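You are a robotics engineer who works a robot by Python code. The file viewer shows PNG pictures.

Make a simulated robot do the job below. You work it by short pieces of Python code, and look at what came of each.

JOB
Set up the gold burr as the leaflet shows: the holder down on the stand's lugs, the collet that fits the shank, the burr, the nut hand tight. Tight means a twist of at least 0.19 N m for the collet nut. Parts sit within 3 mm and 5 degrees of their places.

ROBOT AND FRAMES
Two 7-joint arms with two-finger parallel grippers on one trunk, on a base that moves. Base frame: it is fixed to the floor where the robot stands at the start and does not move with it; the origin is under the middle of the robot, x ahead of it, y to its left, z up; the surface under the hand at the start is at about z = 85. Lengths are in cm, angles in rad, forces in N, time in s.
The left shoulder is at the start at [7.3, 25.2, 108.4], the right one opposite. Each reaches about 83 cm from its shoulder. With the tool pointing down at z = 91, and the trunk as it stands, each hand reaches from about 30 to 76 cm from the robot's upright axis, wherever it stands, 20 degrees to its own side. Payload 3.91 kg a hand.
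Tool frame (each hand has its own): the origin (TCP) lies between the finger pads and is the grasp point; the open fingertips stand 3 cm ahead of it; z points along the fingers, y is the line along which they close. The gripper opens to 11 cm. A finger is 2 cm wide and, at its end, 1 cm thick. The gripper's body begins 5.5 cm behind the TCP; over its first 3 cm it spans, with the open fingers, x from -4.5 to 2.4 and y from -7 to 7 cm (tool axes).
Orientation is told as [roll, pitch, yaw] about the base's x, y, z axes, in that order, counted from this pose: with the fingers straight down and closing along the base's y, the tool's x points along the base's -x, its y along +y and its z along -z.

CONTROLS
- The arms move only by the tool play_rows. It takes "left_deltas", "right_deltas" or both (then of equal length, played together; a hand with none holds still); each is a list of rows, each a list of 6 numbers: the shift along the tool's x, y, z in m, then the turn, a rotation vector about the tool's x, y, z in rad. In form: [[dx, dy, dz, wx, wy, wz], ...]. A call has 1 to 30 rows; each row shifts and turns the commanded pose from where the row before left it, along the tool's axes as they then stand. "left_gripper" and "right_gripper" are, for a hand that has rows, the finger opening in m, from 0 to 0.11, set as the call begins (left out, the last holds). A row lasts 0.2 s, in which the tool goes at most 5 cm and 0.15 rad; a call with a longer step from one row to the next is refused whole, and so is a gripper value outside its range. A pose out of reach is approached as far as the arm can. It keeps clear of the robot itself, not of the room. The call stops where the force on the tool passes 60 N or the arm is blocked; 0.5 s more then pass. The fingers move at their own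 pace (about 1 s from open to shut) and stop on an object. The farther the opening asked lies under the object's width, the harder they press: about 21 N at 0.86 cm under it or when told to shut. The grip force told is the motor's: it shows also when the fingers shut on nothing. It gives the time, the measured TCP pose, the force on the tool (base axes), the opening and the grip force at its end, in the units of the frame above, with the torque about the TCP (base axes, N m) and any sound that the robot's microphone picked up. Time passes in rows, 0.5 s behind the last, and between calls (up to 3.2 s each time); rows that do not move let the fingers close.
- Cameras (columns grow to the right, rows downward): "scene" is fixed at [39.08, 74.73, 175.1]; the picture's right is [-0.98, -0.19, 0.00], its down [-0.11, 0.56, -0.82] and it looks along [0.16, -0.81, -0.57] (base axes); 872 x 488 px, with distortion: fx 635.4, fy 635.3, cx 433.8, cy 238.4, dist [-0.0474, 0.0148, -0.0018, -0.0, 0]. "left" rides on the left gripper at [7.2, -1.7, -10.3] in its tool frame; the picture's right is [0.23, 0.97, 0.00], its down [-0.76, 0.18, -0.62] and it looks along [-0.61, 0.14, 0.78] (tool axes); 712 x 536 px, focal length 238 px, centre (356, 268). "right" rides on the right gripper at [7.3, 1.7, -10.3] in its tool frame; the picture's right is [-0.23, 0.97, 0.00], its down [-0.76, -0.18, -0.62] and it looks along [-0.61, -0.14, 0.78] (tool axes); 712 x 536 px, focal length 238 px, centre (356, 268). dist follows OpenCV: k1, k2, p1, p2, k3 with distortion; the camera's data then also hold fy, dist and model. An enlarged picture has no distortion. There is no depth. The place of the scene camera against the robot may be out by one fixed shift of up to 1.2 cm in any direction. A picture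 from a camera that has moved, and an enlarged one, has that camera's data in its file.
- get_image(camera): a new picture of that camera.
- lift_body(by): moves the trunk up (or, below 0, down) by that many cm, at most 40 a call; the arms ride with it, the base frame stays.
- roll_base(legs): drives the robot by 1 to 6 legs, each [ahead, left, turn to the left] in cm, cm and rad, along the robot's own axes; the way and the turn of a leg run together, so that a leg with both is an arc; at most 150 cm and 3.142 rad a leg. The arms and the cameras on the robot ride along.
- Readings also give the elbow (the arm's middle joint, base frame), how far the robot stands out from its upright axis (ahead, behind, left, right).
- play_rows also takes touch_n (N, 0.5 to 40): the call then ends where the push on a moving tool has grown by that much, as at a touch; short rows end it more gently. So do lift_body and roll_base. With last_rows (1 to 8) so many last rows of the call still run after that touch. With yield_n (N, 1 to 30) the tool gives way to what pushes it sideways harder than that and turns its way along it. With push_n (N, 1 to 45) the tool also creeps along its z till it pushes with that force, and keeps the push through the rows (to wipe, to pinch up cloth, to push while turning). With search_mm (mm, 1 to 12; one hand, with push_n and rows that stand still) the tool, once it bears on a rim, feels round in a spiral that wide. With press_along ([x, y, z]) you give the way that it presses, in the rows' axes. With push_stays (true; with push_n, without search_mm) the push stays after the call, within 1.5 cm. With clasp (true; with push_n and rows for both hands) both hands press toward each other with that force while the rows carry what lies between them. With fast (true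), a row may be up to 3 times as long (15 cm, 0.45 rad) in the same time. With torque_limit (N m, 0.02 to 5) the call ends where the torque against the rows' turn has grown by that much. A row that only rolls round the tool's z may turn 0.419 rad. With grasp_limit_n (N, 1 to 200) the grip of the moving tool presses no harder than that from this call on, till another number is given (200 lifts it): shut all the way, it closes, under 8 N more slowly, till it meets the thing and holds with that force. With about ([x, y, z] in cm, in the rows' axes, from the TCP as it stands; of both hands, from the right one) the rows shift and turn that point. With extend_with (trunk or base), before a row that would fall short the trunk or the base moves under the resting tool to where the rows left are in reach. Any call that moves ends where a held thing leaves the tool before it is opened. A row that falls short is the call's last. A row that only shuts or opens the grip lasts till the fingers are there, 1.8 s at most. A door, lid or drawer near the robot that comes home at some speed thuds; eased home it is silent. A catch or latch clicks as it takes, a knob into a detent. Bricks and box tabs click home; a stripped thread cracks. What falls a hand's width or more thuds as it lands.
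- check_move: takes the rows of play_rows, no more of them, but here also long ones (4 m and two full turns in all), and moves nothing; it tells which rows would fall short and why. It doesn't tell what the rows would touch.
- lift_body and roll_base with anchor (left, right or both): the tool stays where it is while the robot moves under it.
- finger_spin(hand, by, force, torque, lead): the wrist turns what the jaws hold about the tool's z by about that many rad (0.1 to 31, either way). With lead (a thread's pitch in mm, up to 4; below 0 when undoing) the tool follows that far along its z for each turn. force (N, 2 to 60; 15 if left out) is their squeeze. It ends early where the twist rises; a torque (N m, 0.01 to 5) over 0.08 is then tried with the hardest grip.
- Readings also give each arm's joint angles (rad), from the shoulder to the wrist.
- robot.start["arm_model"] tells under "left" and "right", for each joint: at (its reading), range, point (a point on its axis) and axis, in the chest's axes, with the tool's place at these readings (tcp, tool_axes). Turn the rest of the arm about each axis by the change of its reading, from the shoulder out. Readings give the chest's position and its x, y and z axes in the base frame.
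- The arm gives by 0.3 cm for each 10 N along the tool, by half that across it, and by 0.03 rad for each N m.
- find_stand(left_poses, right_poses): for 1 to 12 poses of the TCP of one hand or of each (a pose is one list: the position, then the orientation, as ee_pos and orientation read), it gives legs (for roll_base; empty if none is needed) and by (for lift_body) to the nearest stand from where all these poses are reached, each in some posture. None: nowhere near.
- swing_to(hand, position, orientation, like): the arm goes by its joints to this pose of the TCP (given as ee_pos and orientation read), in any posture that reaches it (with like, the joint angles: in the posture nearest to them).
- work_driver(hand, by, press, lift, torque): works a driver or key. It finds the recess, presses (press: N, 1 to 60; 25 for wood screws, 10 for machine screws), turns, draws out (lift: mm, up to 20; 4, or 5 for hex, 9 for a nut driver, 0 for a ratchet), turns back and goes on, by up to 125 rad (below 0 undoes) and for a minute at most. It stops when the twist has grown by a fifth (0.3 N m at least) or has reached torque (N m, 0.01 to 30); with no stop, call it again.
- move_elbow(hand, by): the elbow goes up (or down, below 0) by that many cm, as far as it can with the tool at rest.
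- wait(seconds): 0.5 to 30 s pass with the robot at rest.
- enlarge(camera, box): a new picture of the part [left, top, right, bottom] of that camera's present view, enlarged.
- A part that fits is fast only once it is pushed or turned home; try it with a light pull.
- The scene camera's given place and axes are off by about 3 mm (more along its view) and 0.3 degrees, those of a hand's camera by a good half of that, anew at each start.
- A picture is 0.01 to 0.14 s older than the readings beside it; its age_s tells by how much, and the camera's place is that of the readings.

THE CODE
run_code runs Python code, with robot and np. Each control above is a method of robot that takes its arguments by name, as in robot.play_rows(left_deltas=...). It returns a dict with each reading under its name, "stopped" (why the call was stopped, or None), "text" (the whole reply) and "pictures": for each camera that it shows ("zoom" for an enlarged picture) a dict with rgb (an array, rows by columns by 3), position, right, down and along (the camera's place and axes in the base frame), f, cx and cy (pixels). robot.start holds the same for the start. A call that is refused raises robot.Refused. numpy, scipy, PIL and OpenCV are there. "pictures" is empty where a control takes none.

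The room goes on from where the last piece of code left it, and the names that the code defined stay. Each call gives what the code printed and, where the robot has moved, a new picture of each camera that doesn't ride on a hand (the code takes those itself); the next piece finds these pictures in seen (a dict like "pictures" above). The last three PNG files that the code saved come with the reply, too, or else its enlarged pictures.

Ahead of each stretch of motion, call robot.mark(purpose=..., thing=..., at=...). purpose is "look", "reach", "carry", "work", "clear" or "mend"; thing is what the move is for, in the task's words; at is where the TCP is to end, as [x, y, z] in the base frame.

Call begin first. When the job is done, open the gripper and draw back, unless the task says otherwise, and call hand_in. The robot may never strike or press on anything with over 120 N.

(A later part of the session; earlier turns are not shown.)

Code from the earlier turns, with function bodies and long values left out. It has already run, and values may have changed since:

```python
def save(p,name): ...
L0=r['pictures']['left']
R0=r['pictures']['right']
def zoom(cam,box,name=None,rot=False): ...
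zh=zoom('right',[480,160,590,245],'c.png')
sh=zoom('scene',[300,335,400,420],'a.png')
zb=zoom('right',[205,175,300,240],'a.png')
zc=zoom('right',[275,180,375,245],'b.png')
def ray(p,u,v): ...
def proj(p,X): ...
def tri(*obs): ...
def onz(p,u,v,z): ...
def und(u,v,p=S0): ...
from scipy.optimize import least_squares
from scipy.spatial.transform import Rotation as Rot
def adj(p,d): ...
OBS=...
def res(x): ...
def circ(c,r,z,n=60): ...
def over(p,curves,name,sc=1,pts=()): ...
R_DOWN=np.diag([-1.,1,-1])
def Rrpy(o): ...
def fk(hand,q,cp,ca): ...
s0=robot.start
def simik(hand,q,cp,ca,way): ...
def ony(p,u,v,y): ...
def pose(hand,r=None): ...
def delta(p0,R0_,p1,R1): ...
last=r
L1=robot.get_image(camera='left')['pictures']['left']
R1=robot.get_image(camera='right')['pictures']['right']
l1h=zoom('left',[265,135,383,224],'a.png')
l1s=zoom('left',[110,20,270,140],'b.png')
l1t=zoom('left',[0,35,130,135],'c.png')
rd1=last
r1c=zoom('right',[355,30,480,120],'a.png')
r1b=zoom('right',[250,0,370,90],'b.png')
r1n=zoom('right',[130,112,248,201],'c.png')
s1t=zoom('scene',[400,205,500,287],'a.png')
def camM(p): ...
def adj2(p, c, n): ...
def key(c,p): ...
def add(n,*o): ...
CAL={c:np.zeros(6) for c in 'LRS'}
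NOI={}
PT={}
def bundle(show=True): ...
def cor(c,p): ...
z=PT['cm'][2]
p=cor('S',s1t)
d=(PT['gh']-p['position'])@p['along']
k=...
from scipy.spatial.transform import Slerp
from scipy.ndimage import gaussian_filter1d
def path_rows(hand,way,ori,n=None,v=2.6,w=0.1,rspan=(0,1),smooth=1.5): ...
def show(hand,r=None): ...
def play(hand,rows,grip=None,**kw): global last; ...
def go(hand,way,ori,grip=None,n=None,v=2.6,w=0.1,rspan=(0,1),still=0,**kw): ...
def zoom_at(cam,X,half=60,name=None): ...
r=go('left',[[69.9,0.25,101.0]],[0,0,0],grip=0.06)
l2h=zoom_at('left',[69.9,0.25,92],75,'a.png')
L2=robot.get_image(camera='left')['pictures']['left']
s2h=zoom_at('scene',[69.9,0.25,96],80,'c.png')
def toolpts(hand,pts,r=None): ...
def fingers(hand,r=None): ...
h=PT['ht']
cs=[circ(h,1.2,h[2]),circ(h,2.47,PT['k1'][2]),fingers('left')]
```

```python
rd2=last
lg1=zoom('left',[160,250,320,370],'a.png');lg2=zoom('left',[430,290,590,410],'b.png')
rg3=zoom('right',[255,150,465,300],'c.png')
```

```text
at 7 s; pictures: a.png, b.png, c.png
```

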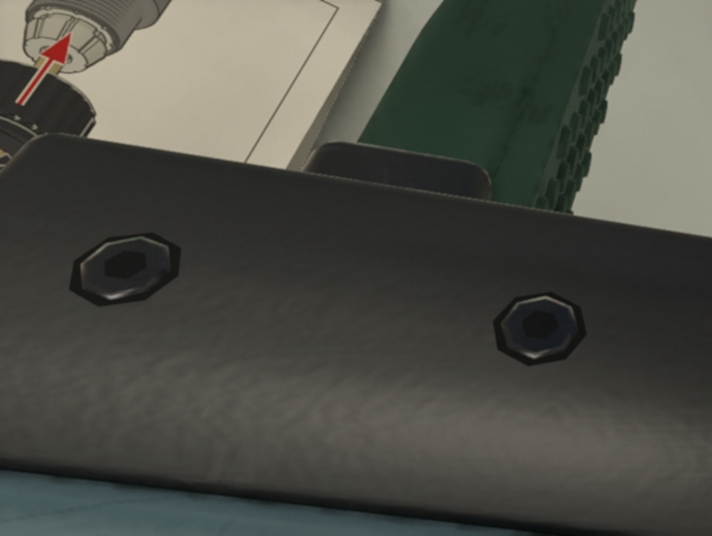

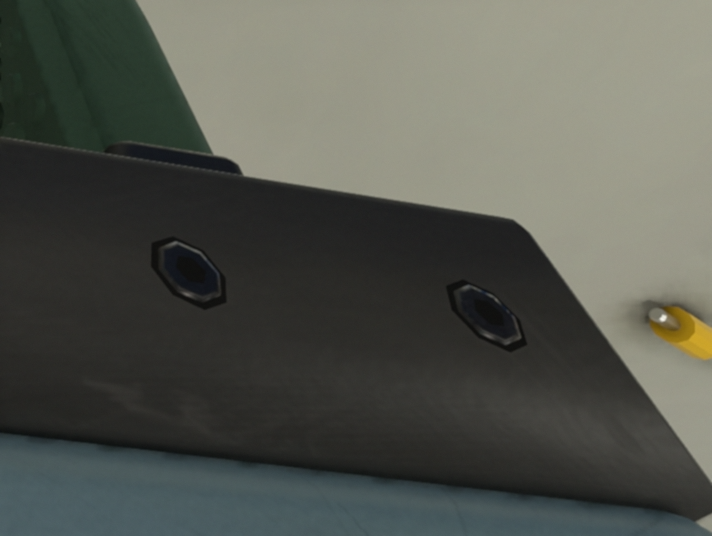

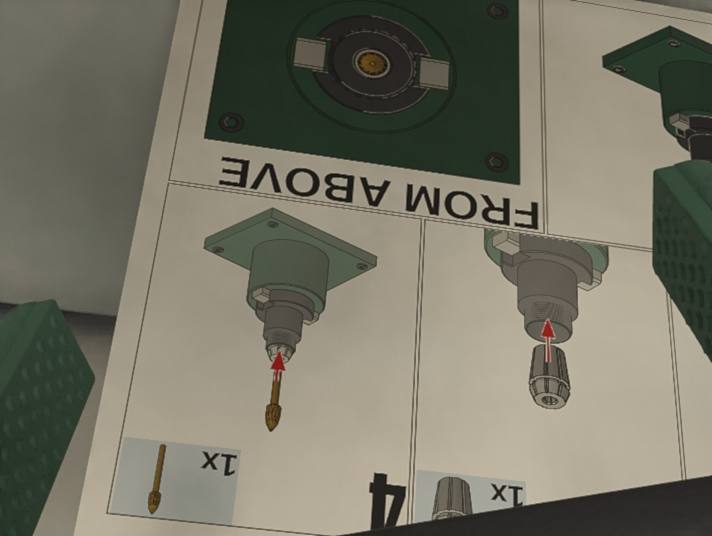

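```python
rg1=zoom('right',[140,280,300,400],'a.png');rg2=zoom('right',[400,245,560,365],'b.png')
for hand,lst in(('left',[(L0,s0),(L1,rd1),(L2,rd2)]),('right',[(R0,s0),(R1,rd1),(rg1,rd2)])):
    for p,r in lst:
        t,R=pose(hand,r);print(hand,R.T@(p['position']-t),(R.T@camM(p)).T.ravel())
```

```text
left [  7.262  -1.574 -10.567] [ 0.227  0.974  0.001 -0.761  0.178 -0.624 -0.607  0.141  0.782]
left [  7.273  -1.68  -10.445] [ 0.227  0.974 -0.001 -0.762  0.177 -0.623 -0.607  0.142  0.782]
left [  7.337  -1.532 -10.438] [ 0.227  0.974  0.001 -0.761  0.178 -0.624 -0.608  0.141  0.782]
right [  7.277   1.654 -10.472] [-0.23   0.973 -0.    -0.761 -0.18  -0.623 -0.607 -0.143  0.782]
right [  7.159   1.864 -10.257] [-0.226  0.974  0.001 -0.762 -0.176 -0.624 -0.607 -0.142  0.782]
right [  7.159   1.864 -10.257] [-0.226  0.974  0.001 -0.762 -0.176 -0.624 -0.607 -0.142  0.782]
at 7 s; pictures: a.png, b.png
```

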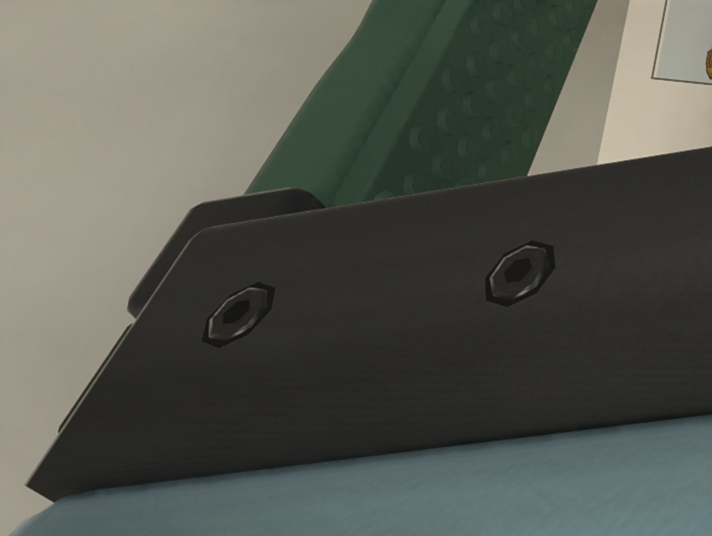

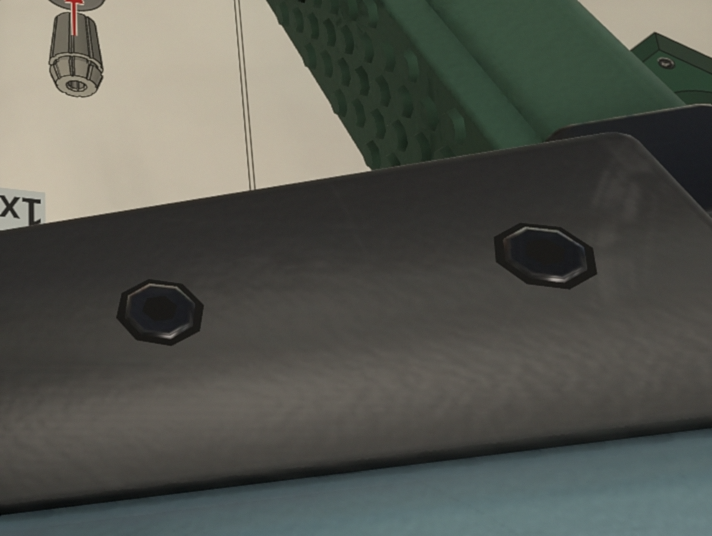

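```python
def nomM(s):
    al=np.array([-0.607,0.1415*s,0.782]);al/=np.linalg.norm(al);ri=np.array([0.227*s,0.974,0]);ri-=al*(ri@al);ri/=np.linalg.norm(ri)
    return ri,np.cross(al,ri),al
NOM={'L':(np.array([7.25,-1.7,-10.3]),nomM(1)),'R':(np.array([7.25,1.7,-10.3]),nomM(-1))}
def intool(c,p):
    q=dict(p);q['position']=NOM[c][0];q['right'],q['down'],q['along']=NOM[c][1];return q
# gripper params g=[xs,zs,y1,y2,xf,zf,dy]
GO=[('L',lg1,125,269.5,lambda g:[g[0],-g[3],g[1]],1),('L',lg1,539.5,329,lambda g:[g[0],-g[2],g[1]],1),('L',lg2,189,272,lambda g:[g[0],g[2],g[1]],1),('L',lg2,486.5,316,lambda g:[g[0],g[3],g[1]],1),
('R',rg1,238.5,314.5,lambda g:[g[0],-g[3],g[1]],1),('R',rg1,520,273,lambda g:[g[0],-g[2],g[1]],1),('R',rg2,160.5,312,lambda g:[g[0],g[2],g[1]],1),('R',rg2,546,256,lambda g:[g[0],g[3],g[1]],1),
('R',rg3,52,300,lambda g:[g[4],-5.495-g[6],g[5]],2),('R',rg3,94,378,lambda g:[-g[4],-5.495-g[6],g[5]],3),('R',rg3,654,171,lambda g:[g[4],5.495+g[6],g[5]],2),('R',rg3,654,267,lambda g:[-g[4],5.495+g[6],g[5]],3),
('L',l2h,143,316,lambda g:[g[4],-2.98-g[6],g[5]],2),('L',l2h,616,419,lambda g:[g[4],2.98+g[6],g[5]],2),
('L',L0,266,197,lambda g:[g[4],-5.495-g[6],g[5]],1),('L',L0,449,236,lambda g:[g[4],5.495+g[6],g[5]],1)]
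GO=[(c,intool(c,p),u,v,f,s) for c,p,u,v,f,s in GO]
G=np.array([2.0,-5.9,2.8,5.2,0.95,2.95,0.05]);SP=0.05
def bundle(show=True,only=None):
    global G
    names=list(OBS);keys=sorted({key(c,p) for n in names for c,p,u,v in OBS[n] if c!='S'})
    X0=np.array([PT[n] if n in PT else tri(*[o[1:] for o in OBS[n]])[0] for n in names]);nk=len(keys)
    def unpack(x):
        return dict(zip('LRS',x[:18].reshape(3,6))),dict(zip(keys,x[25:25+6*nk].reshape(-1,6))),x[25+6*nk:].reshape(-1,3),x[18:25]
    Z=np.zeros(6);memo={}
    def A(p,c,n):
        k=(id(p),c.tobytes(),n.tobytes())
        if k not in memo:
            if len(memo)>5000: memo.clear()
            memo[k]=adj2(p,c,n)
        return memo[k]
    def res(x):
        C,N,X,g=unpack(x);r=[];cache={}
        for n,Xi in zip(names,X):
            for c,p,u,v in OBS[n]:
                if id(p) not in cache: cache[id(p)]=A(p,C[c],N.get(key(c,p),Z))
                q=cache[id(p)];d=Xi-q['position'];z=q['f']/(d@q['along'])
                r+=[q['cx']+z*(d@q['right'])-u,q['cy']+z*(d@q['down'])-v]
        for c,p,u,v,f,s in GO: r+=list((proj(A(p,C[c],Z),f(g))-[u,v])/s)
        r+=[(g[4]-0.95)/0.05,(g[5]-2.95)/0.07,(g[6]-0.04)/0.05]
        for c in 'RL': r+=list(C[c][:3]/[0.17,0.17,0.25])+list(C[c][3:]/0.003)
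        r+=list(C['S'][:3]/0.7)+list(C['S'][3:]/0.005)
        for k in keys: r+=list(N[k][:3]/SP)+list(N[k][3:]/0.001)
        return np.array(r)
    s=least_squares(res,np.r_[np.ravel([CAL[c] for c in 'LRS']),G,np.ravel([NOI.get(k,Z) for k in keys]),X0.ravel()],x_scale='jac',loss='soft_l1',f_scale=2,ftol=1e-5)
    C,N,X,G=unpack(s.x);CAL.update(C);NOI.update(N);PT.update(zip(names,X))
    sd=np.sqrt(np.diag(np.linalg.inv(s.jac.T@s.jac)));Cs,Ns,Xs,gs=unpack(sd)
    print('cost',s.cost,'dof',len(s.fun)-len(s.x),'G',G)
    for c in 'LRS':print(c,C[c][:3],C[c][3:]*1000,'sd',Cs[c][:3])
    i=0
    for n,xs in zip(names,Xs):
        m=2*len(OBS[n]);e=np.abs(s.fun[i:i+m]).max().round(1)
        if only is None or n in only or e>2.5: print(n,PT[n],xs,e)
        i+=m
    if show:
        print(s.fun[i:i+2*len(GO)].round(1))
        for k in keys: print(k[0],np.array(k[1:]),N[k][:3],N[k][3:]*1000)
def tcam(c,p): return adj2(intool(c,p),CAL[c],np.zeros(6))
def truepose(c,p):
    w=cor(c,p);t=tcam(c,p);R=camM(w)@camM(t).T;return w['position']-R@t['position'],R
def rpy(R): return Rot.from_matrix(R@R_DOWN.T).as_euler('xyz')
bundle()
for c,p,r,hn in(('L',L0,s0,'left'),('L',L1,rd1,'left'),('L',L2,rd2,'left'),('R',R0,s0,'right'),('R',R1,rd1,'right')):
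    t,R=truepose(c,p);print(c,t,t-r[hn+'_ee_pos'],rpy(R),fk(hn,r[hn+'_joint angles'],np.array(r['chest position']),r['chest axes'])[0]-t)
```

```text
cost 37.14783510035275 dof 121 G [ 2.254 -6.392  2.519  4.592  0.947  2.934  0.073]
L [-0.147 -0.101  0.303] [ 1.004 -0.799 -1.038] sd [0.02  0.05  0.106]
R [-0.145  0.016 -0.143] [-0.187  1.828 -0.084] sd [0.02  0.05  0.108]
S [ 0.005  0.421 -0.584] [-0.576  3.87  -7.499] sd [0.256 0.254 0.264]
s1 [ 54.584 -19.636  86.355] [0.073 0.045 0.136] 0.8
s2 [ 58.376 -10.177  86.397] [0.072 0.041 0.133] 0.7
s3 [ 65.609 -13.099  86.378] [0.076 0.043 0.137] 1.2
lA [ 59.104 -18.67   92.438] [0.069 0.041 0.129] 3.8
lB [ 61.015 -14.035  92.431] [0.069 0.039 0.127] 0.7
c1 [66.42  -1.372 85.51 ] [0.077 0.044 0.142] 0.3
c2 [68.423  3.625 85.557] [0.078 0.047 0.144] 0.5
ht [69.94   0.117 95.864] [0.074 0.04  0.129] 0.6
gt [ 60.06  -46.004  94.204] [0.074 0.057 0.135] 1.2
yt [ 58.179 -50.644  93.779] [0.076 0.066 0.14 ] 0.6
cb [ 66.173 -30.717  88.637] [0.076 0.046 0.134] 0.8
nt [ 66.616 -71.655  87.186] [0.1   0.158 0.194] 0.5
t1 [ 64.092 -28.67   85.638] [0.077 0.045 0.138] 0.5
t2 [ 69.091 -30.683  85.621] [0.081 0.048 0.139] 0.8
c3 [71.405 -3.391 85.543] [0.082 0.044 0.147] 0.6
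cm [ 64.126 -35.799  88.648] [0.077 0.049 0.137] 0.5
cs [ 62.084 -40.893  88.646] [0.077 0.054 0.142] 0.9
t3 [ 54.708 -52.041  85.649] [0.083 0.074 0.154] 0.5
gh [ 60.045 -46.006  88.226] [0.085 0.081 0.161] 0.5
yh [ 58.189 -50.623  88.22 ] [0.08  0.07  0.149] 0.6
k1 [68.08   1.782 91.874] [0.073 0.044 0.137] 1.8
k2 [69.575  2.548 91.911] [0.075 0.044 0.135] 1.7
k3 [70.293 -2.328 91.851] [0.076 0.04  0.135] 0.6
[-0.3  0.   0.3 -0.1 -0.1  0.7  0.  -0.7 -0.4  0.2  0.5  0.3  0.7 -0.  -0.6 -0.4 -0.1 -0.3 -0.4 -0.  -0.3 -0.  -0.5  0.2 -0.1  0.6  0.2  0.1  0.2
 -0.8 -0.3 -0.5]
L [ 39.71  20.45 124.73] [-0.03  -0.011 -0.05 ] [ 0.385  1.102 -0.553]
L [ 56.39   3.17 124.61] [ 0.017 -0.028  0.004] [-0.097 -0.922  0.472]
L [ 62.49  -1.44 111.37] [ 0.011  0.006 -0.015] [-0.097 -0.06   0.087]
R [ 46.72 -25.62 127.26] [0.029 0.057 0.036] [ 1.464 -0.392  0.144]
R [ 63.36 -42.75 127.14] [-0.027 -0.02   0.023] [-0.086  0.303 -0.058]
L [ 46.934  22.118 114.38 ] [-0.036  0.108  0.22 ] [-0.002  0.001  0.001] [-0.028 -0.119 -0.219]
L [ 63.66    4.794 114.306] [-0.01   0.004  0.146] [-0.002 -0.001 -0.003] [ 0.159 -0.108 -0.15 ]
L [ 69.733   0.239 101.037] [-0.067  0.169  0.127] [-0.001  0.002 -0.003] [ 0.179 -0.111 -0.254]
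R [ 54.    -27.274 116.998] [ 0.    -0.004  0.208] [ 0.001 -0.001 -0.001] [-0.056 -0.119 -0.198]
R [ 70.589 -44.511 116.874] [ 0.069  0.139 -0.016] [-0.001 -0.001 -0.004] [ 0.063 -0.204 -0.054]
at 7 s; pictures: none, as the robot has not moved
```

```python
CAMN={'left':'L','right':'R'}
def est(hand):
    p=robot.get_image(camera=hand)['pictures'][hand];return truepose(CAMN[hand],p)
def path_rows(hand,way,ori,n=None,v=2.6,w=0.1,rspan=(0,1),smooth=1.5,start=None):
    p0,Ra=start if start is not None else est(hand);Rb=Rrpy(ori) if np.ndim(ori)==1 else ori
    Ra=Rot.from_matrix(Ra).as_matrix()
    W=np.array([p0]+[np.array(x,float) for x in way]);s=np.r_[0,np.cumsum(np.linalg.norm(np.diff(W,axis=0),axis=1))];Lt=max(s[-1],1e-6)
    ss=np.linspace(0,Lt,400);D=np.c_[[np.interp(ss,s,W[:,i]) for i in range(3)]].T
    if len(way)>1:
        k=399;E=np.r_[2*D[0]-D[k:0:-1],D,2*D[-1]-D[-2::-1]];D=gaussian_filter1d(E,smooth/Lt*400,axis=0)[k:k+400]
    ang=np.linalg.norm(Rot.from_matrix(Ra.T@Rb).as_rotvec())/(rspan[1]-rspan[0])
    n=n or int(min(30,max(2,np.ceil(Lt/v),np.ceil(ang/w))))
    t=np.linspace(0,1,n+1);e=0.3*t+0.7*(3*t**2-2*t**3)
    sl=Slerp([0,1],Rot.from_matrix([Ra,Rb]))
    Ps=np.c_[[np.interp(e*Lt,ss,D[:,i]) for i in range(3)]].T
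    Rs=sl(np.clip((e-rspan[0])/(rspan[1]-rspan[0]),0,1)).as_matrix()
    global PATH;PATH=Ps
    return [delta(Ps[i],Rs[i],Ps[i+1],Rs[i+1]) for i in range(n)]
def go(hand,way,ori,grip=None,n=None,v=2.6,w=0.1,rspan=(0,1),still=0,smooth=1.5,start=None,**kw):
    return play(hand,path_rows(hand,way,ori,n,v,w,rspan,smooth,start)+[[0]*6]*still,grip,**kw)
robot.mark(purpose='reach',thing='holder',at=[69.93,0.12,95.3])
r=go('left',[[69.93,0.117,95.3]],[0,0,0],n=4)
print(est('left')[0])
if r['stopped'] is None:
    r=play('left',[[0]*6],grip=0.0)
    t,R=est('left');print(t,rpy(R))
l3h=zoom_at('left',[69.9,0.12,92],90,'a.png')
s3h=zoom_at('scene',[69.9,0.25,94],75,'b.png');rd3=last
```

```text
left t 8.2 pos [70.24, 0.15, 95.39] ori [0.002, -0.005, 0.004] F [0.3, 0.1, 0.2] T [0.0, -0.05, -0.03] w 5.94 g 0.1 elbow [50.08, 23.32, 118.57] q [1.805, 0.567, -1.669, 1.517, 1.51, -1.429, 0.965] stopped None
   left joints allow a turn about the tool's z of [3.84, -2.094]
[70.286  0.126 95.461]
left t 8.9 pos [70.22, 0.1, 95.36] ori [-0.003, -0.004, 0.003] F [0.3, -1.5, 0.3] T [-0.01, -0.01, 0.01] w 3.18 g 20.8 elbow [50.33, 23.03, 118.59] q [1.803, 0.569, -1.665, 1.517, 1.511, -1.429, 0.963] stopped None
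   left_mean force [0.16, -1.02, 0.08]
   right_mean force [0.01, -0.04, 0.11]
   left joints allow a turn about the tool's z of [3.84, -2.094]
[70.24   0.091 95.336] [-0.002 -0.003  0.003]
at 9 s; pictures: scene, a.png, b.png
```

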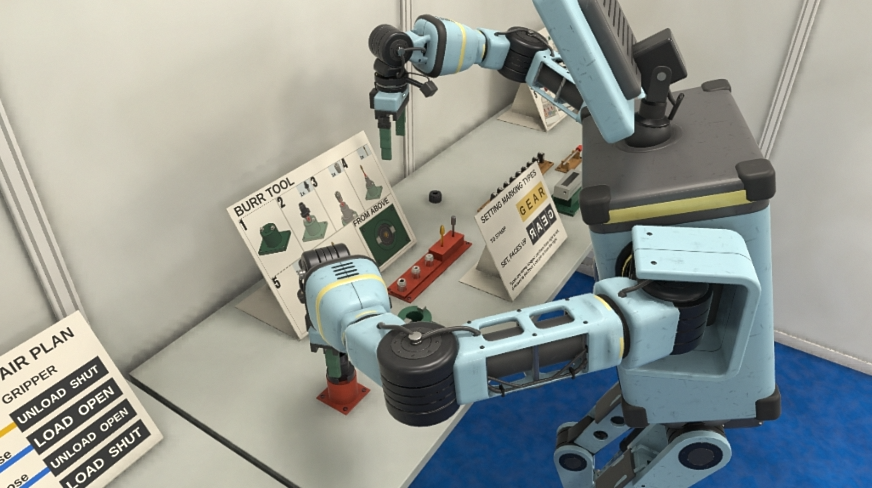

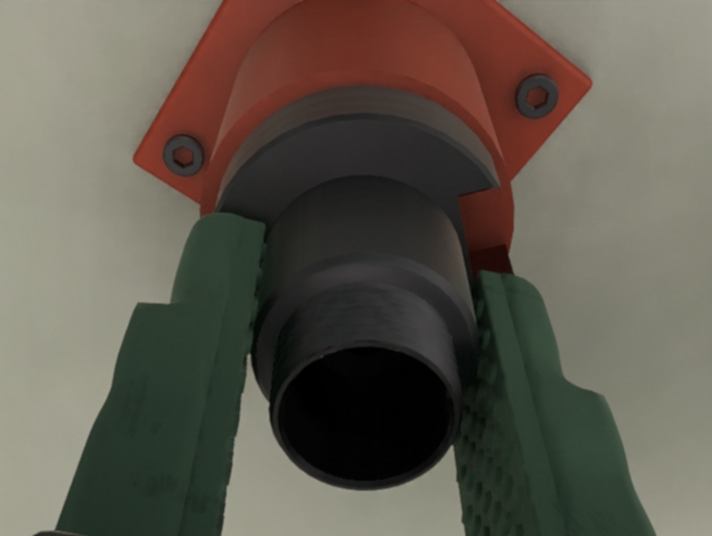

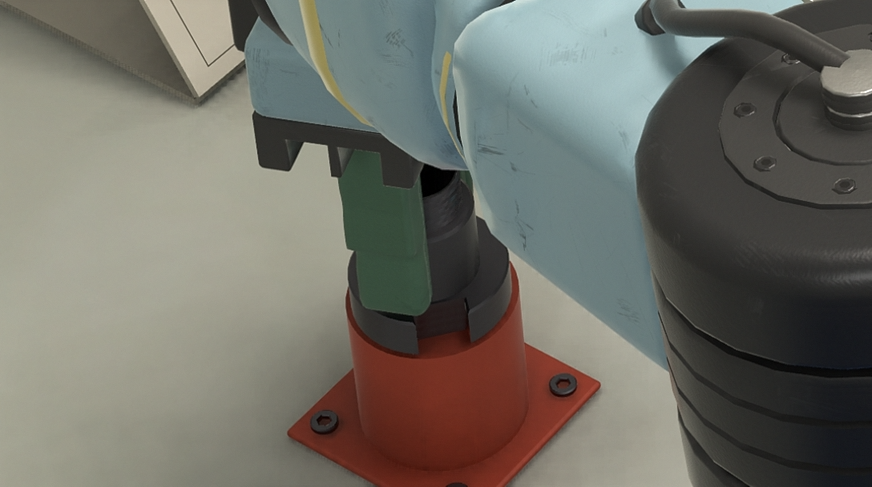

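```python
add('c2',('L',l3h,537.5,96));add('c3',('L',l3h,183.5,155.5));bundle(False,['ht','s1','s3','lA','lB'])
t,R=truepose('L',l3h);print(t,rpy(R))
ht_t=R.T@(PT['ht']-t);k1_t=R.T@(PT['k1']-t);print(ht_t,k1_t)
tc=tcam('L',l3h);print('seen',onz(tc,366,415,ht_t[2]),onz(tc,500,185,k1_t[2]))
SC=((PT['lA']+PT['lB'])/2+(PT['s1']+PT['s3'])/2)/2;print('stand',SC)
yaw=np.radians(68.17-118.2)+0.003
Rg=Rrpy([0,0,yaw]);off=Rg@np.array([ht_t[0],ht_t[1],0]);T=SC-off;print(T)
robot.mark(purpose='carry',thing='holder',at=[float(T[0]),float(T[1]),96.2])
r=go('left',[[t[0]+0.05,t[1],103.8],[T[0],T[1],103.8]],[0,0,yaw],rspan=(0.3,0.97),smooth=1.3,start=(t,R))
print(est('left')[0])
L4=robot.get_image(camera='left')['pictures']['left'];save(L4,'a.png')
l4s=zoom_at('left',[SC[0],SC[1],91],90,'b.png')
s4s=zoom_at('scene',[SC[0],SC[1],95],75,'c.png');rd4=last
```

```text
cost 39.051411877392596 dof 125 G [ 2.259 -6.391  2.515  4.585  0.946  2.932  0.07 ]
L [-0.143 -0.104  0.31 ] [ 0.819 -1.074 -1.01 ] sd [0.02  0.049 0.105]
R [-0.142  0.013 -0.134] [-0.362  1.413 -0.022] sd [0.02  0.049 0.107]
S [-0.023  0.466 -0.579] [-0.176  4.056 -7.304] sd [0.255 0.253 0.262]
s1 [ 54.596 -19.663  86.344] [0.069 0.044 0.134] 0.7
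s3 [ 65.626 -13.129  86.362] [0.071 0.041 0.134] 1.2
lA [ 59.116 -18.695  92.429] [0.066 0.039 0.127] 3.9
lB [ 61.028 -14.062  92.419] [0.065 0.037 0.125] 0.8
ht [69.96   0.09  95.841] [0.07  0.038 0.126] 0.6
[70.223  0.168 95.35 ] [-0.002 -0.003  0.003]
[ 0.262 -0.079 -0.492] [2.126 1.6   3.491]
seen [ 0.33 -0.02 -0.49] [2.12 1.67 3.49]
stand [ 60.091 -16.387  89.388]
[ 60.321 -16.537  89.388]
left t 10.4 pos [68.87, -2.08, 103.58] ori [0.006, -0.006, -0.104] F [-0.9, -0.1, -0.2] T [0.02, 0.0, -0.03] w 0.0 g 16.3 elbow [50.83, 22.93, 122.88] q [1.932, 0.552, -1.602, 1.583, 1.609, -1.567, 0.932] stopped stopped in row 6 (left hand): the held thing left the tool; the commanded pose is now the measured one
   left joints allow a turn about the tool's z of [3.84, -2.094]
   stopped in row 6 (left hand) the held thing left the tool; the commanded pose is now the measured one
[ 69.065  -1.987 103.835]
at 10 s; pictures: scene, a.png, b.png, c.png
```

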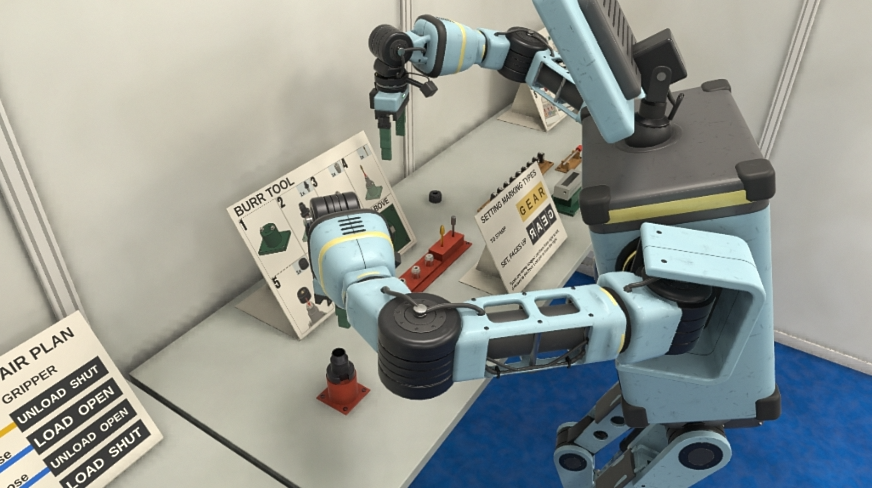

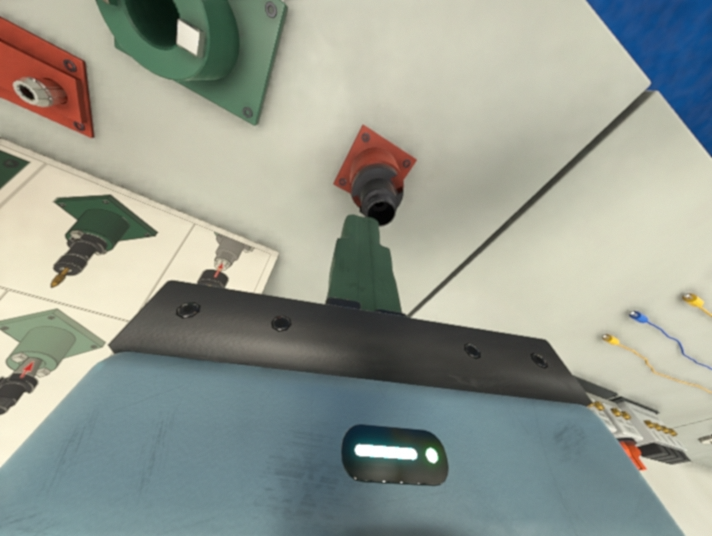

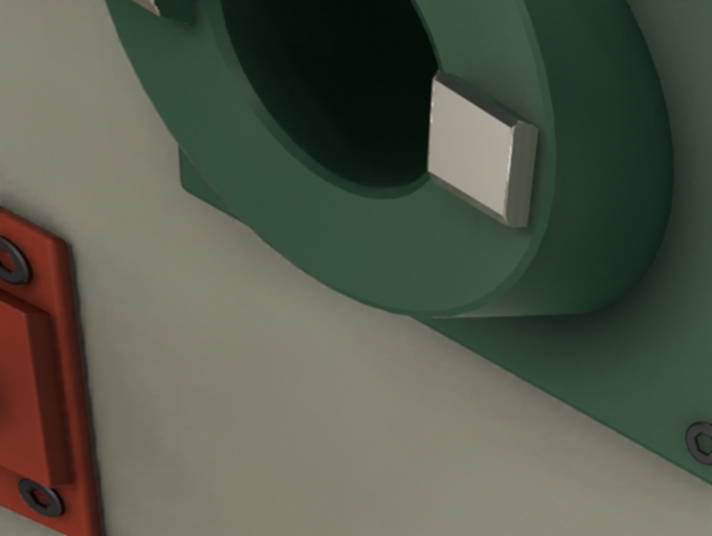

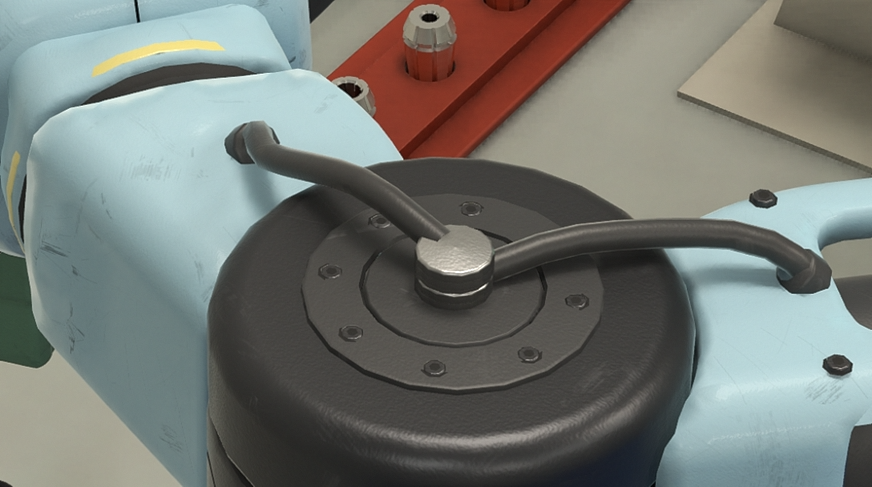

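```python
print(last['text'])
l4h=zoom_at('left',[69.9,0.1,91],60,'a.png')
s4h=zoom('scene',[300,335,400,420],'b.png')
h=PT['ht'];cs=[circ(h,1.2,h[2]),circ(h,2.47,PT['k1'][2])]
over(cor('S',s4h),cs,'c.png',1.5,pts=[PT['k1'],PT['k2']])
```

```text
time: 10.4
left_ee_pos: [68.87, -2.08, 103.58]
left_orientation: [0.006, -0.006, -0.104]
left_contact_force: [-0.9, -0.1, -0.2]
left_wrist_torque: [0.02, 0.0, -0.03]
left_width: 0.0
left_gripper_force: 16.3
left_joint angles: [1.932, 0.552, -1.602, 1.583, 1.609, -1.567, 0.932]
left_elbow: [50.83, 22.93, 122.88]
right_ee_pos: [70.45, -44.63, 116.83]
right_orientation: [0.0, -0.001, -0.007]
right_contact_force: [-0.1, -0.6, 0.2]
right_wrist_torque: [0.0, -0.04, 0.0]
right_width: 10.99
right_gripper_force: 0.2
right_joint angles: [2.22, 0.723, -1.662, 1.431, -1.335, 1.74, -2.424]
right_elbow: [45.95, -62.19, 130.12]
left joints allow a turn about the tool's z of: [3.84, -2.094]
trunk travel left (down, up): [-46.7, 4.7]
robot x, y, heading: [16.57, -16.9, -0.005]
stands out: [59.2, 28.0, 46.7, 52.0]
chest position: [18.68, -17.18, 121.82]
chest axes: [[0.9528, -0.0037, -0.3037], [0.004, 1.0, 0.0003], [0.3037, -0.0015, 0.9528]]
stopped in row 6 (left hand): the held thing left the tool; the commanded pose is now the measured one
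at 10 s; pictures: a.png, b.png, c.png
```

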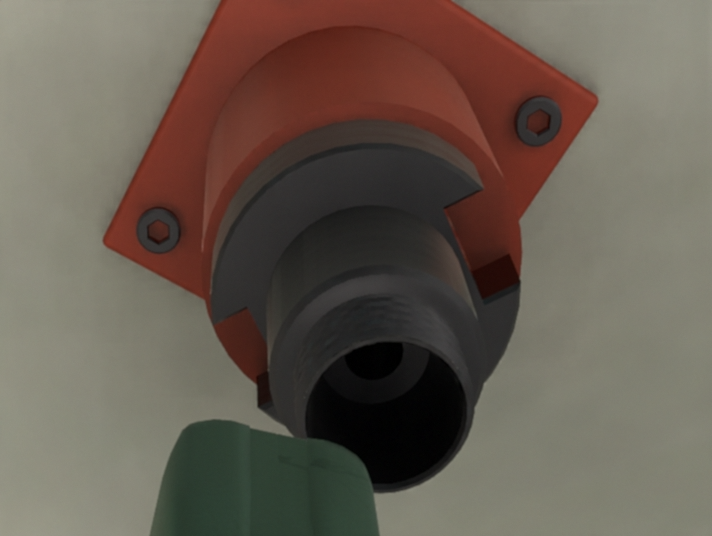

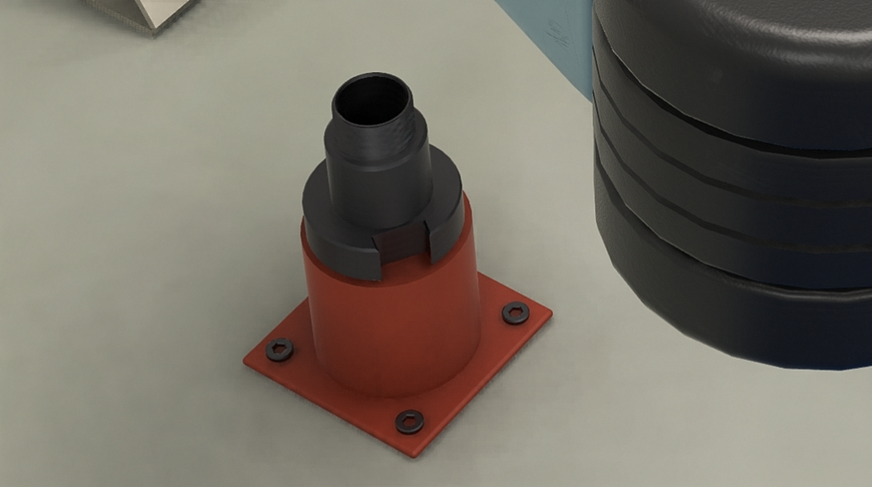

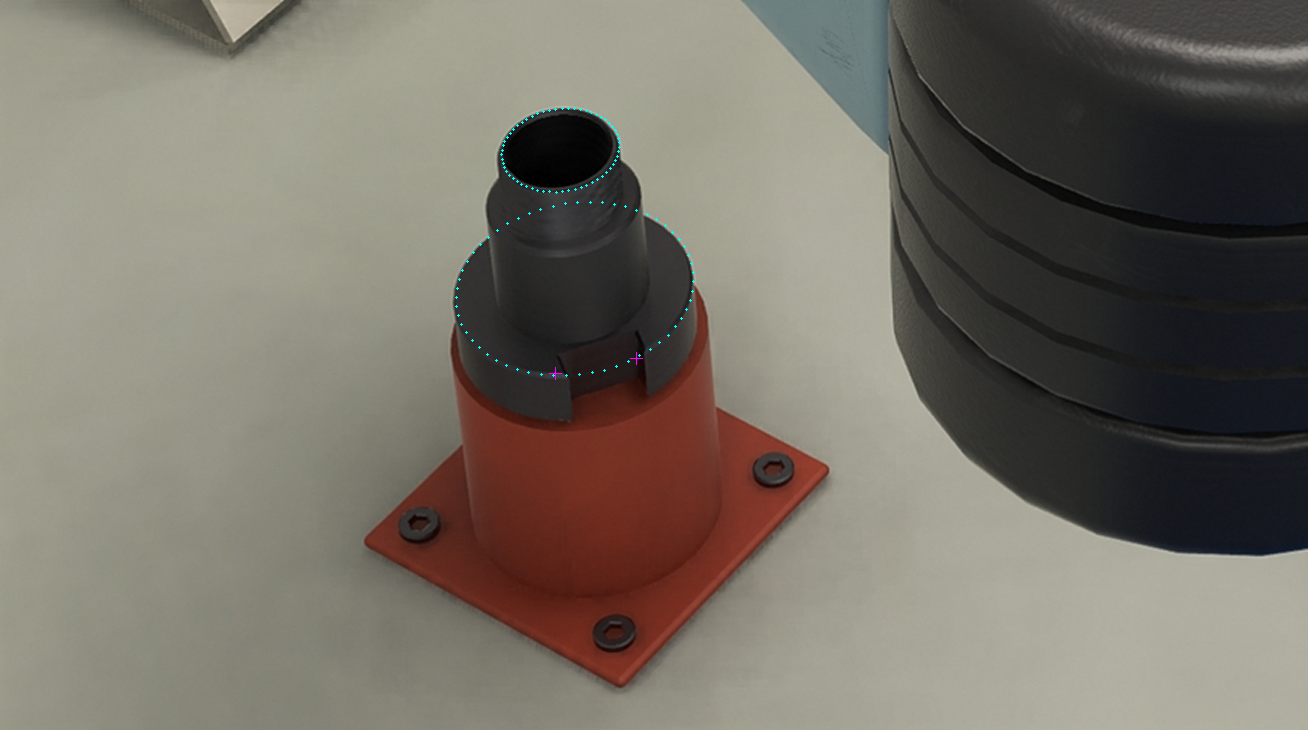

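```python
add('c2',('L',l4h,539,121));add('c3',('L',l4h,158.5,230));add('t2',('L',l4s,41,497));add('lB',('L',l4s,471,150))
bundle(False,['ht']);t,R=truepose('L',l4h);print(t,rpy(R))
p=cor('L',l4h);z=PT['k1'][2];k1,k2,k3=onz(p,484,187,z),onz(p,520,280,z),onz(p,215,323,z);print(k1,k2,k3,(k2+k3)/2,np.degrees(np.arctan2(*(k1-k3)[1::-1])))
robot.mark(purpose='mend',thing='holder',at=[69.95,0.08,95.1])
r=go('left',[[69.9,0.08,100.5],[69.9,0.08,95.15]],[0,0,0],grip=0.055,n=8,smooth=0.8,start=(t,R))
t,R=est('left');print(t,rpy(R))
l5h=zoom_at('left',[69.9,0.12,92],90,'a.png')
```

```text
cost 43.02002974804375 dof 133 G [ 2.264 -6.393  2.514  4.584  0.947  2.93   0.07 ]
L [-0.141 -0.107  0.307] [ 0.521 -1.119 -1.178] sd [0.019 0.049 0.105]
R [-0.143  0.008 -0.136] [-0.788  1.445  0.133] sd [0.019 0.049 0.107]
S [-0.047  0.463 -0.584] [-0.131  4.117 -6.989] sd [0.253 0.252 0.259]
lA [ 59.136 -18.697  92.436] [0.065 0.038 0.125] 3.8
ht [69.984  0.089 95.851] [0.069 0.035 0.124] 0.6
[ 68.95   -1.989 103.8  ] [ 0.004 -0.005 -0.104]
[67.98  1.52 91.86] [69.33  2.43 91.86] [70.63 -2.31 91.86] [69.98  0.06 91.86] 124.67959248340543
left t 12.6 pos [69.84, 0.12, 95.15] ori [0.004, -0.001, -0.002] F [0.1, 0.1, -1.0] T [0.01, 0.01, -0.02] w 5.46 g 0.1 elbow [50.04, 23.36, 118.75] q [1.798, 0.571, -1.663, 1.529, 1.506, -1.436, 0.969] stopped None
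   left joints allow a turn about the tool's z of [3.84, -1.92]
[69.975 -0.009 95.286] [ 0.003 -0.    -0.001]
at 13 s; pictures: scene, a.png
```

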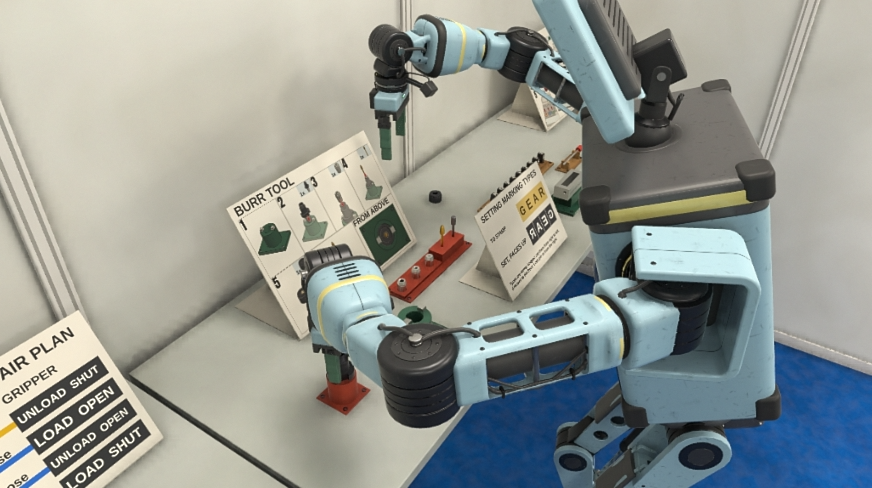

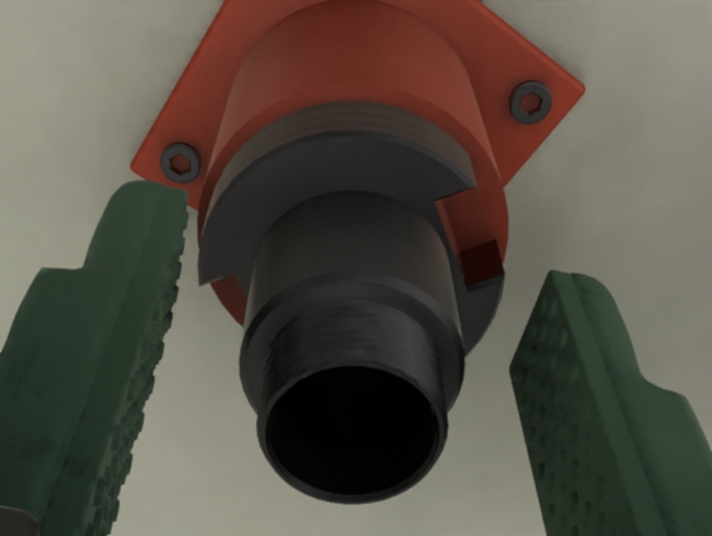

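```python
def locate(c,p,obs):
    def res(n):
        q=adj2(p,CAL[c],n);r=[]
        for X,u,v in obs: r+=list(proj(q,PT[X] if isinstance(X,str) else X)-[u,v])
        return np.r_[r,n[:3]/0.07,n[3:]/0.001]
    s=least_squares(res,np.zeros(6));NOI[key(c,p)]=s.x;t,R=truepose(c,p);print('located',t,rpy(R),'res',s.fun[:-6].round(1));return t,R
t,R=locate('L',l5h,[('c2',530.5,103),('c3',180.5,162.5)])
hc=onz(cor('L',l5h),352.5,432,PT['ht'][2]);ht_t=R.T@(hc-t);print(hc,ht_t)
if abs(ht_t[1])<0.12 and abs(ht_t[0])<0.2:
    r=play('left',[[0]*6]*2,grip=0.0)
    r=play('left',[[0,0,-0.002,0,0,0]]*3+[[0]*6]*2)
    l6h=zoom_at('left',[69.9,0.12,92.6],90,'a.png');s6h=zoom('scene',[300,335,400,420],'b.png')
```

```text
located [69.817  0.115 95.27 ] [ 0.003  0.    -0.001] res [ 0.6 -0.6  0.1  0.1]
[69.97  0.04 95.85] [-0.153 -0.073 -0.58 ]
left t 13.6 pos [69.86, 0.1, 95.11] ori [0.003, -0.001, -0.002] F [0.1, 0.2, 0.7] T [-0.05, 0.05, 0.03] w 3.18 g 20.7 elbow [50.04, 23.36, 118.75] q [1.798, 0.571, -1.662, 1.529, 1.506, -1.435, 0.969] stopped None
   left_mean force [-0.05, -0.1, 0.05]
   right_mean force [-0.15, -0.32, -0.12]
   left joints allow a turn about the tool's z of [3.84, -1.92]
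left t 14.7 pos [69.97, 0.07, 95.51] ori [0.004, 0.001, -0.002] F [-0.5, -0.4, -4.6] T [-0.01, 0.08, 0.02] w 3.18 g 21.1 elbow [50.27, 23.19, 119.04] q [1.803, 0.572, -1.658, 1.529, 1.511, -1.443, 0.965] stopped None
   left_mean force [-0.81, -0.58, -4.81]
   right_mean force [0.09, 0.28, 0.3]
   left joints allow a turn about the tool's z of [3.84, -1.92]
at 15 s; pictures: scene, a.png, b.png
```

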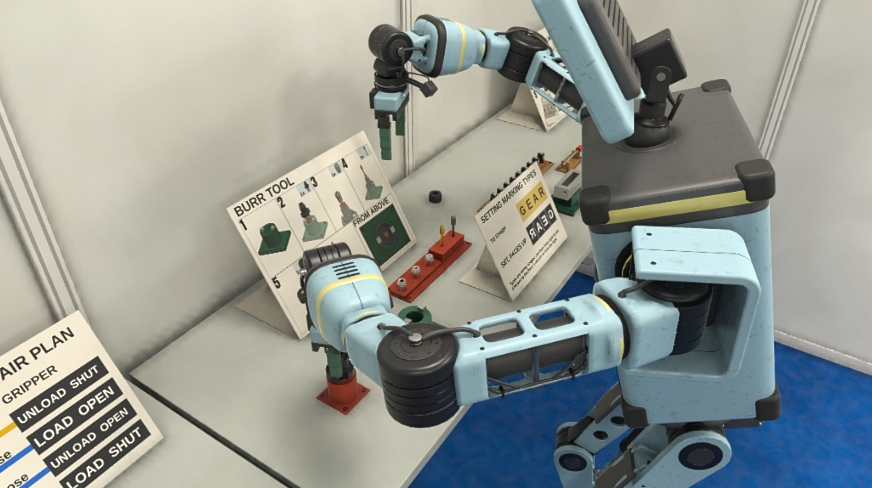

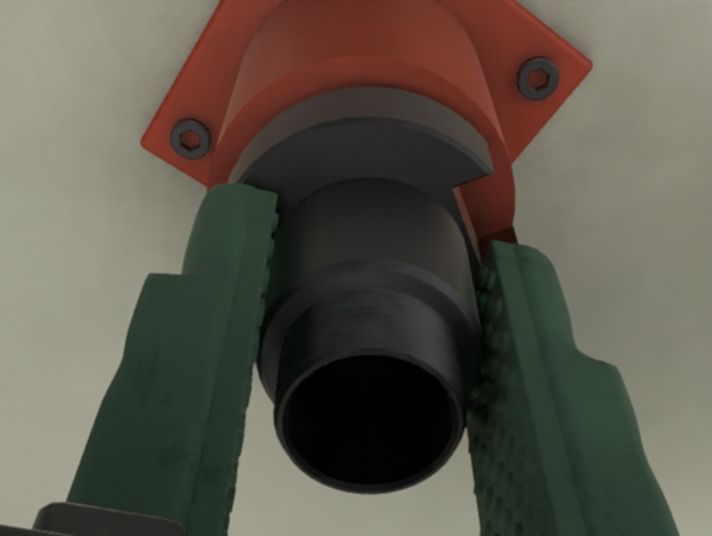

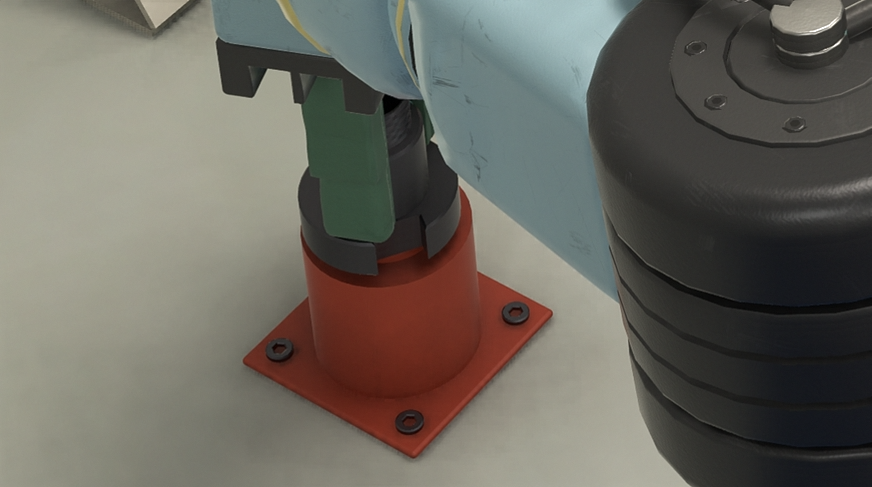

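```python
def shift(hand,d,n,grip=None,still=0,rot=(0,0,0),**kw):
    t,R=pose(hand);row=list(R.T@np.array(d,float)/100/n)+list(R.T@np.array(rot,float)/n)
    return play(hand,[row]*n+[[0]*6]*still,grip,**kw)
t,R=locate('L',l6h,[('c2',538,78.5),('c3',190.5,138.5)])
tc=tcam('L',l6h);print('top',onz(tc,370,422,-0.58),'k1',onz(tc,494,171,3.41), 'before',onz(tcam('L',l5h),476,185,3.41))
robot.mark(purpose='carry',thing='holder',at=[60.1,-16.4,96.2])
r=shift('left',[-0.1,-0.02,5.0],10,still=2,touch_n=4)
l7h=zoom('left',[270,140,450,275],'a.png');s7h=zoom_at('scene',[69.9,0.1,93],70,'b.png')
```

```text
located [69.91   0.203 95.61 ] [ 0.003  0.003 -0.001] res [ 0.3 -0.1 -0.2  0.3]
top [-0.19  0.01 -0.58] k1 [1.84 1.46 3.41] before [1.83 1.38 3.41]
left t 17.3 pos [69.76, 0.04, 100.58] ori [0.004, 0.001, -0.002] F [0.1, 0.4, -4.8] T [0.01, 0.0, -0.01] w 3.18 g 21.2 elbow [50.2, 23.8, 120.95] q [1.871, 0.583, -1.606, 1.555, 1.564, -1.534, 0.976] stopped None
   left_mean force [0.15, -0.05, -4.27]
   right_mean force [-0.21, 0.01, -0.34]
   left joints allow a turn about the tool's z of [3.84, -1.92]
at 17 s; pictures: scene, a.png, b.png
```

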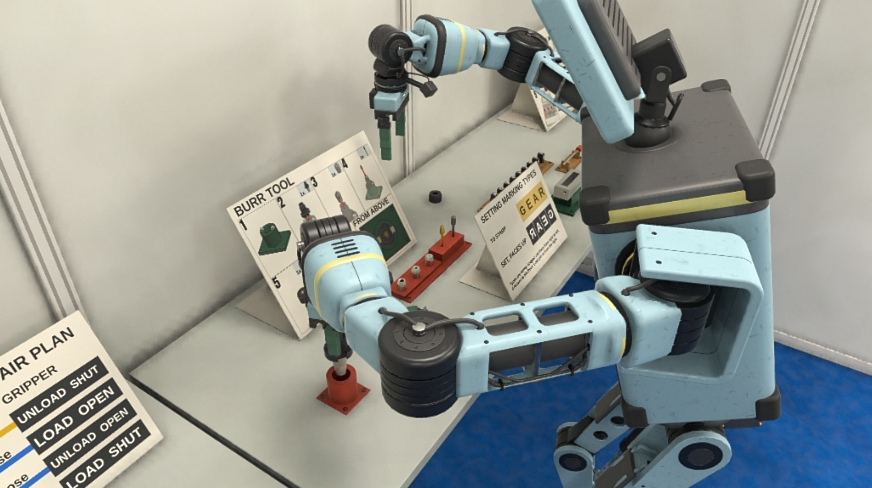

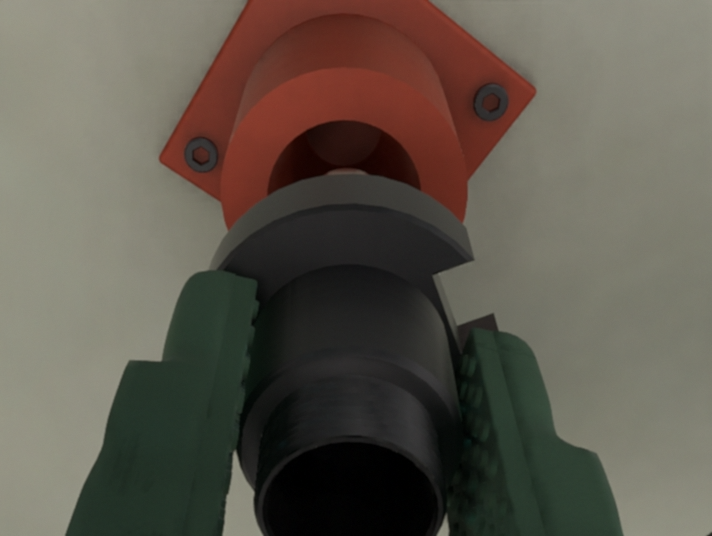

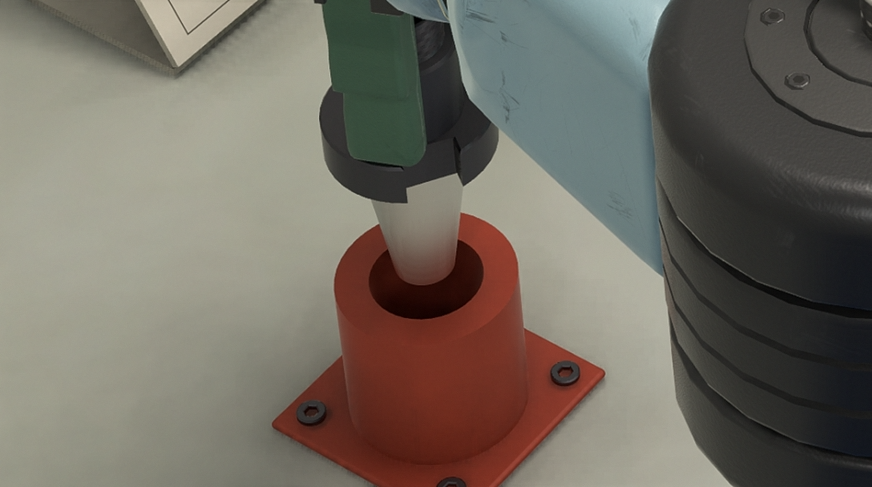

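```python
t,R=locate('L',l7h,[('c2',491,102),('c3',201,154.5)])
l7=zoom('left',[270,165,450,300],'c.png')
tc=tcam('L',l7h);print('k1',onz(tc,475,260,3.41),'k1 inner',onz(tc,431,274,3.41))
hx=np.array([-0.19,0.0])
def hcurves(hx): return [circ(hx,1.2,-0.58),circ(hx,2.47,3.41),circ(hx,2.47,4.61),circ(hx,0.88,9.45)]
over(tcam('L',l7),hcurves(hx),'a.png',1.5)
over(cor('S',s7h),[c@R.T+t for c in hcurves(hx)]+[circ((PT['c2']+PT['c3'])/2,2.6,90.65)],'b.png',1.5)
SC=((PT['lA']+PT['lB'])/2+(PT['s1']+PT['s3'])/2)/2;print('stand',SC)
over(cor('L',l1s),[circ(SC,3.2,91.5),circ(SC,1.6,91.4)],'c.png',1.5)
```

```text
located [ 69.824   0.09  100.68 ] [ 0.004  0.002 -0.002] res [ 0.4 -0.3 -0.   0.2]
k1 [1.82 1.49 3.41] k1 inner [1.45 0.9  3.41]
stand [ 60.116 -16.391  89.395]
at 17 s; pictures: a.png, b.png, c.png
```

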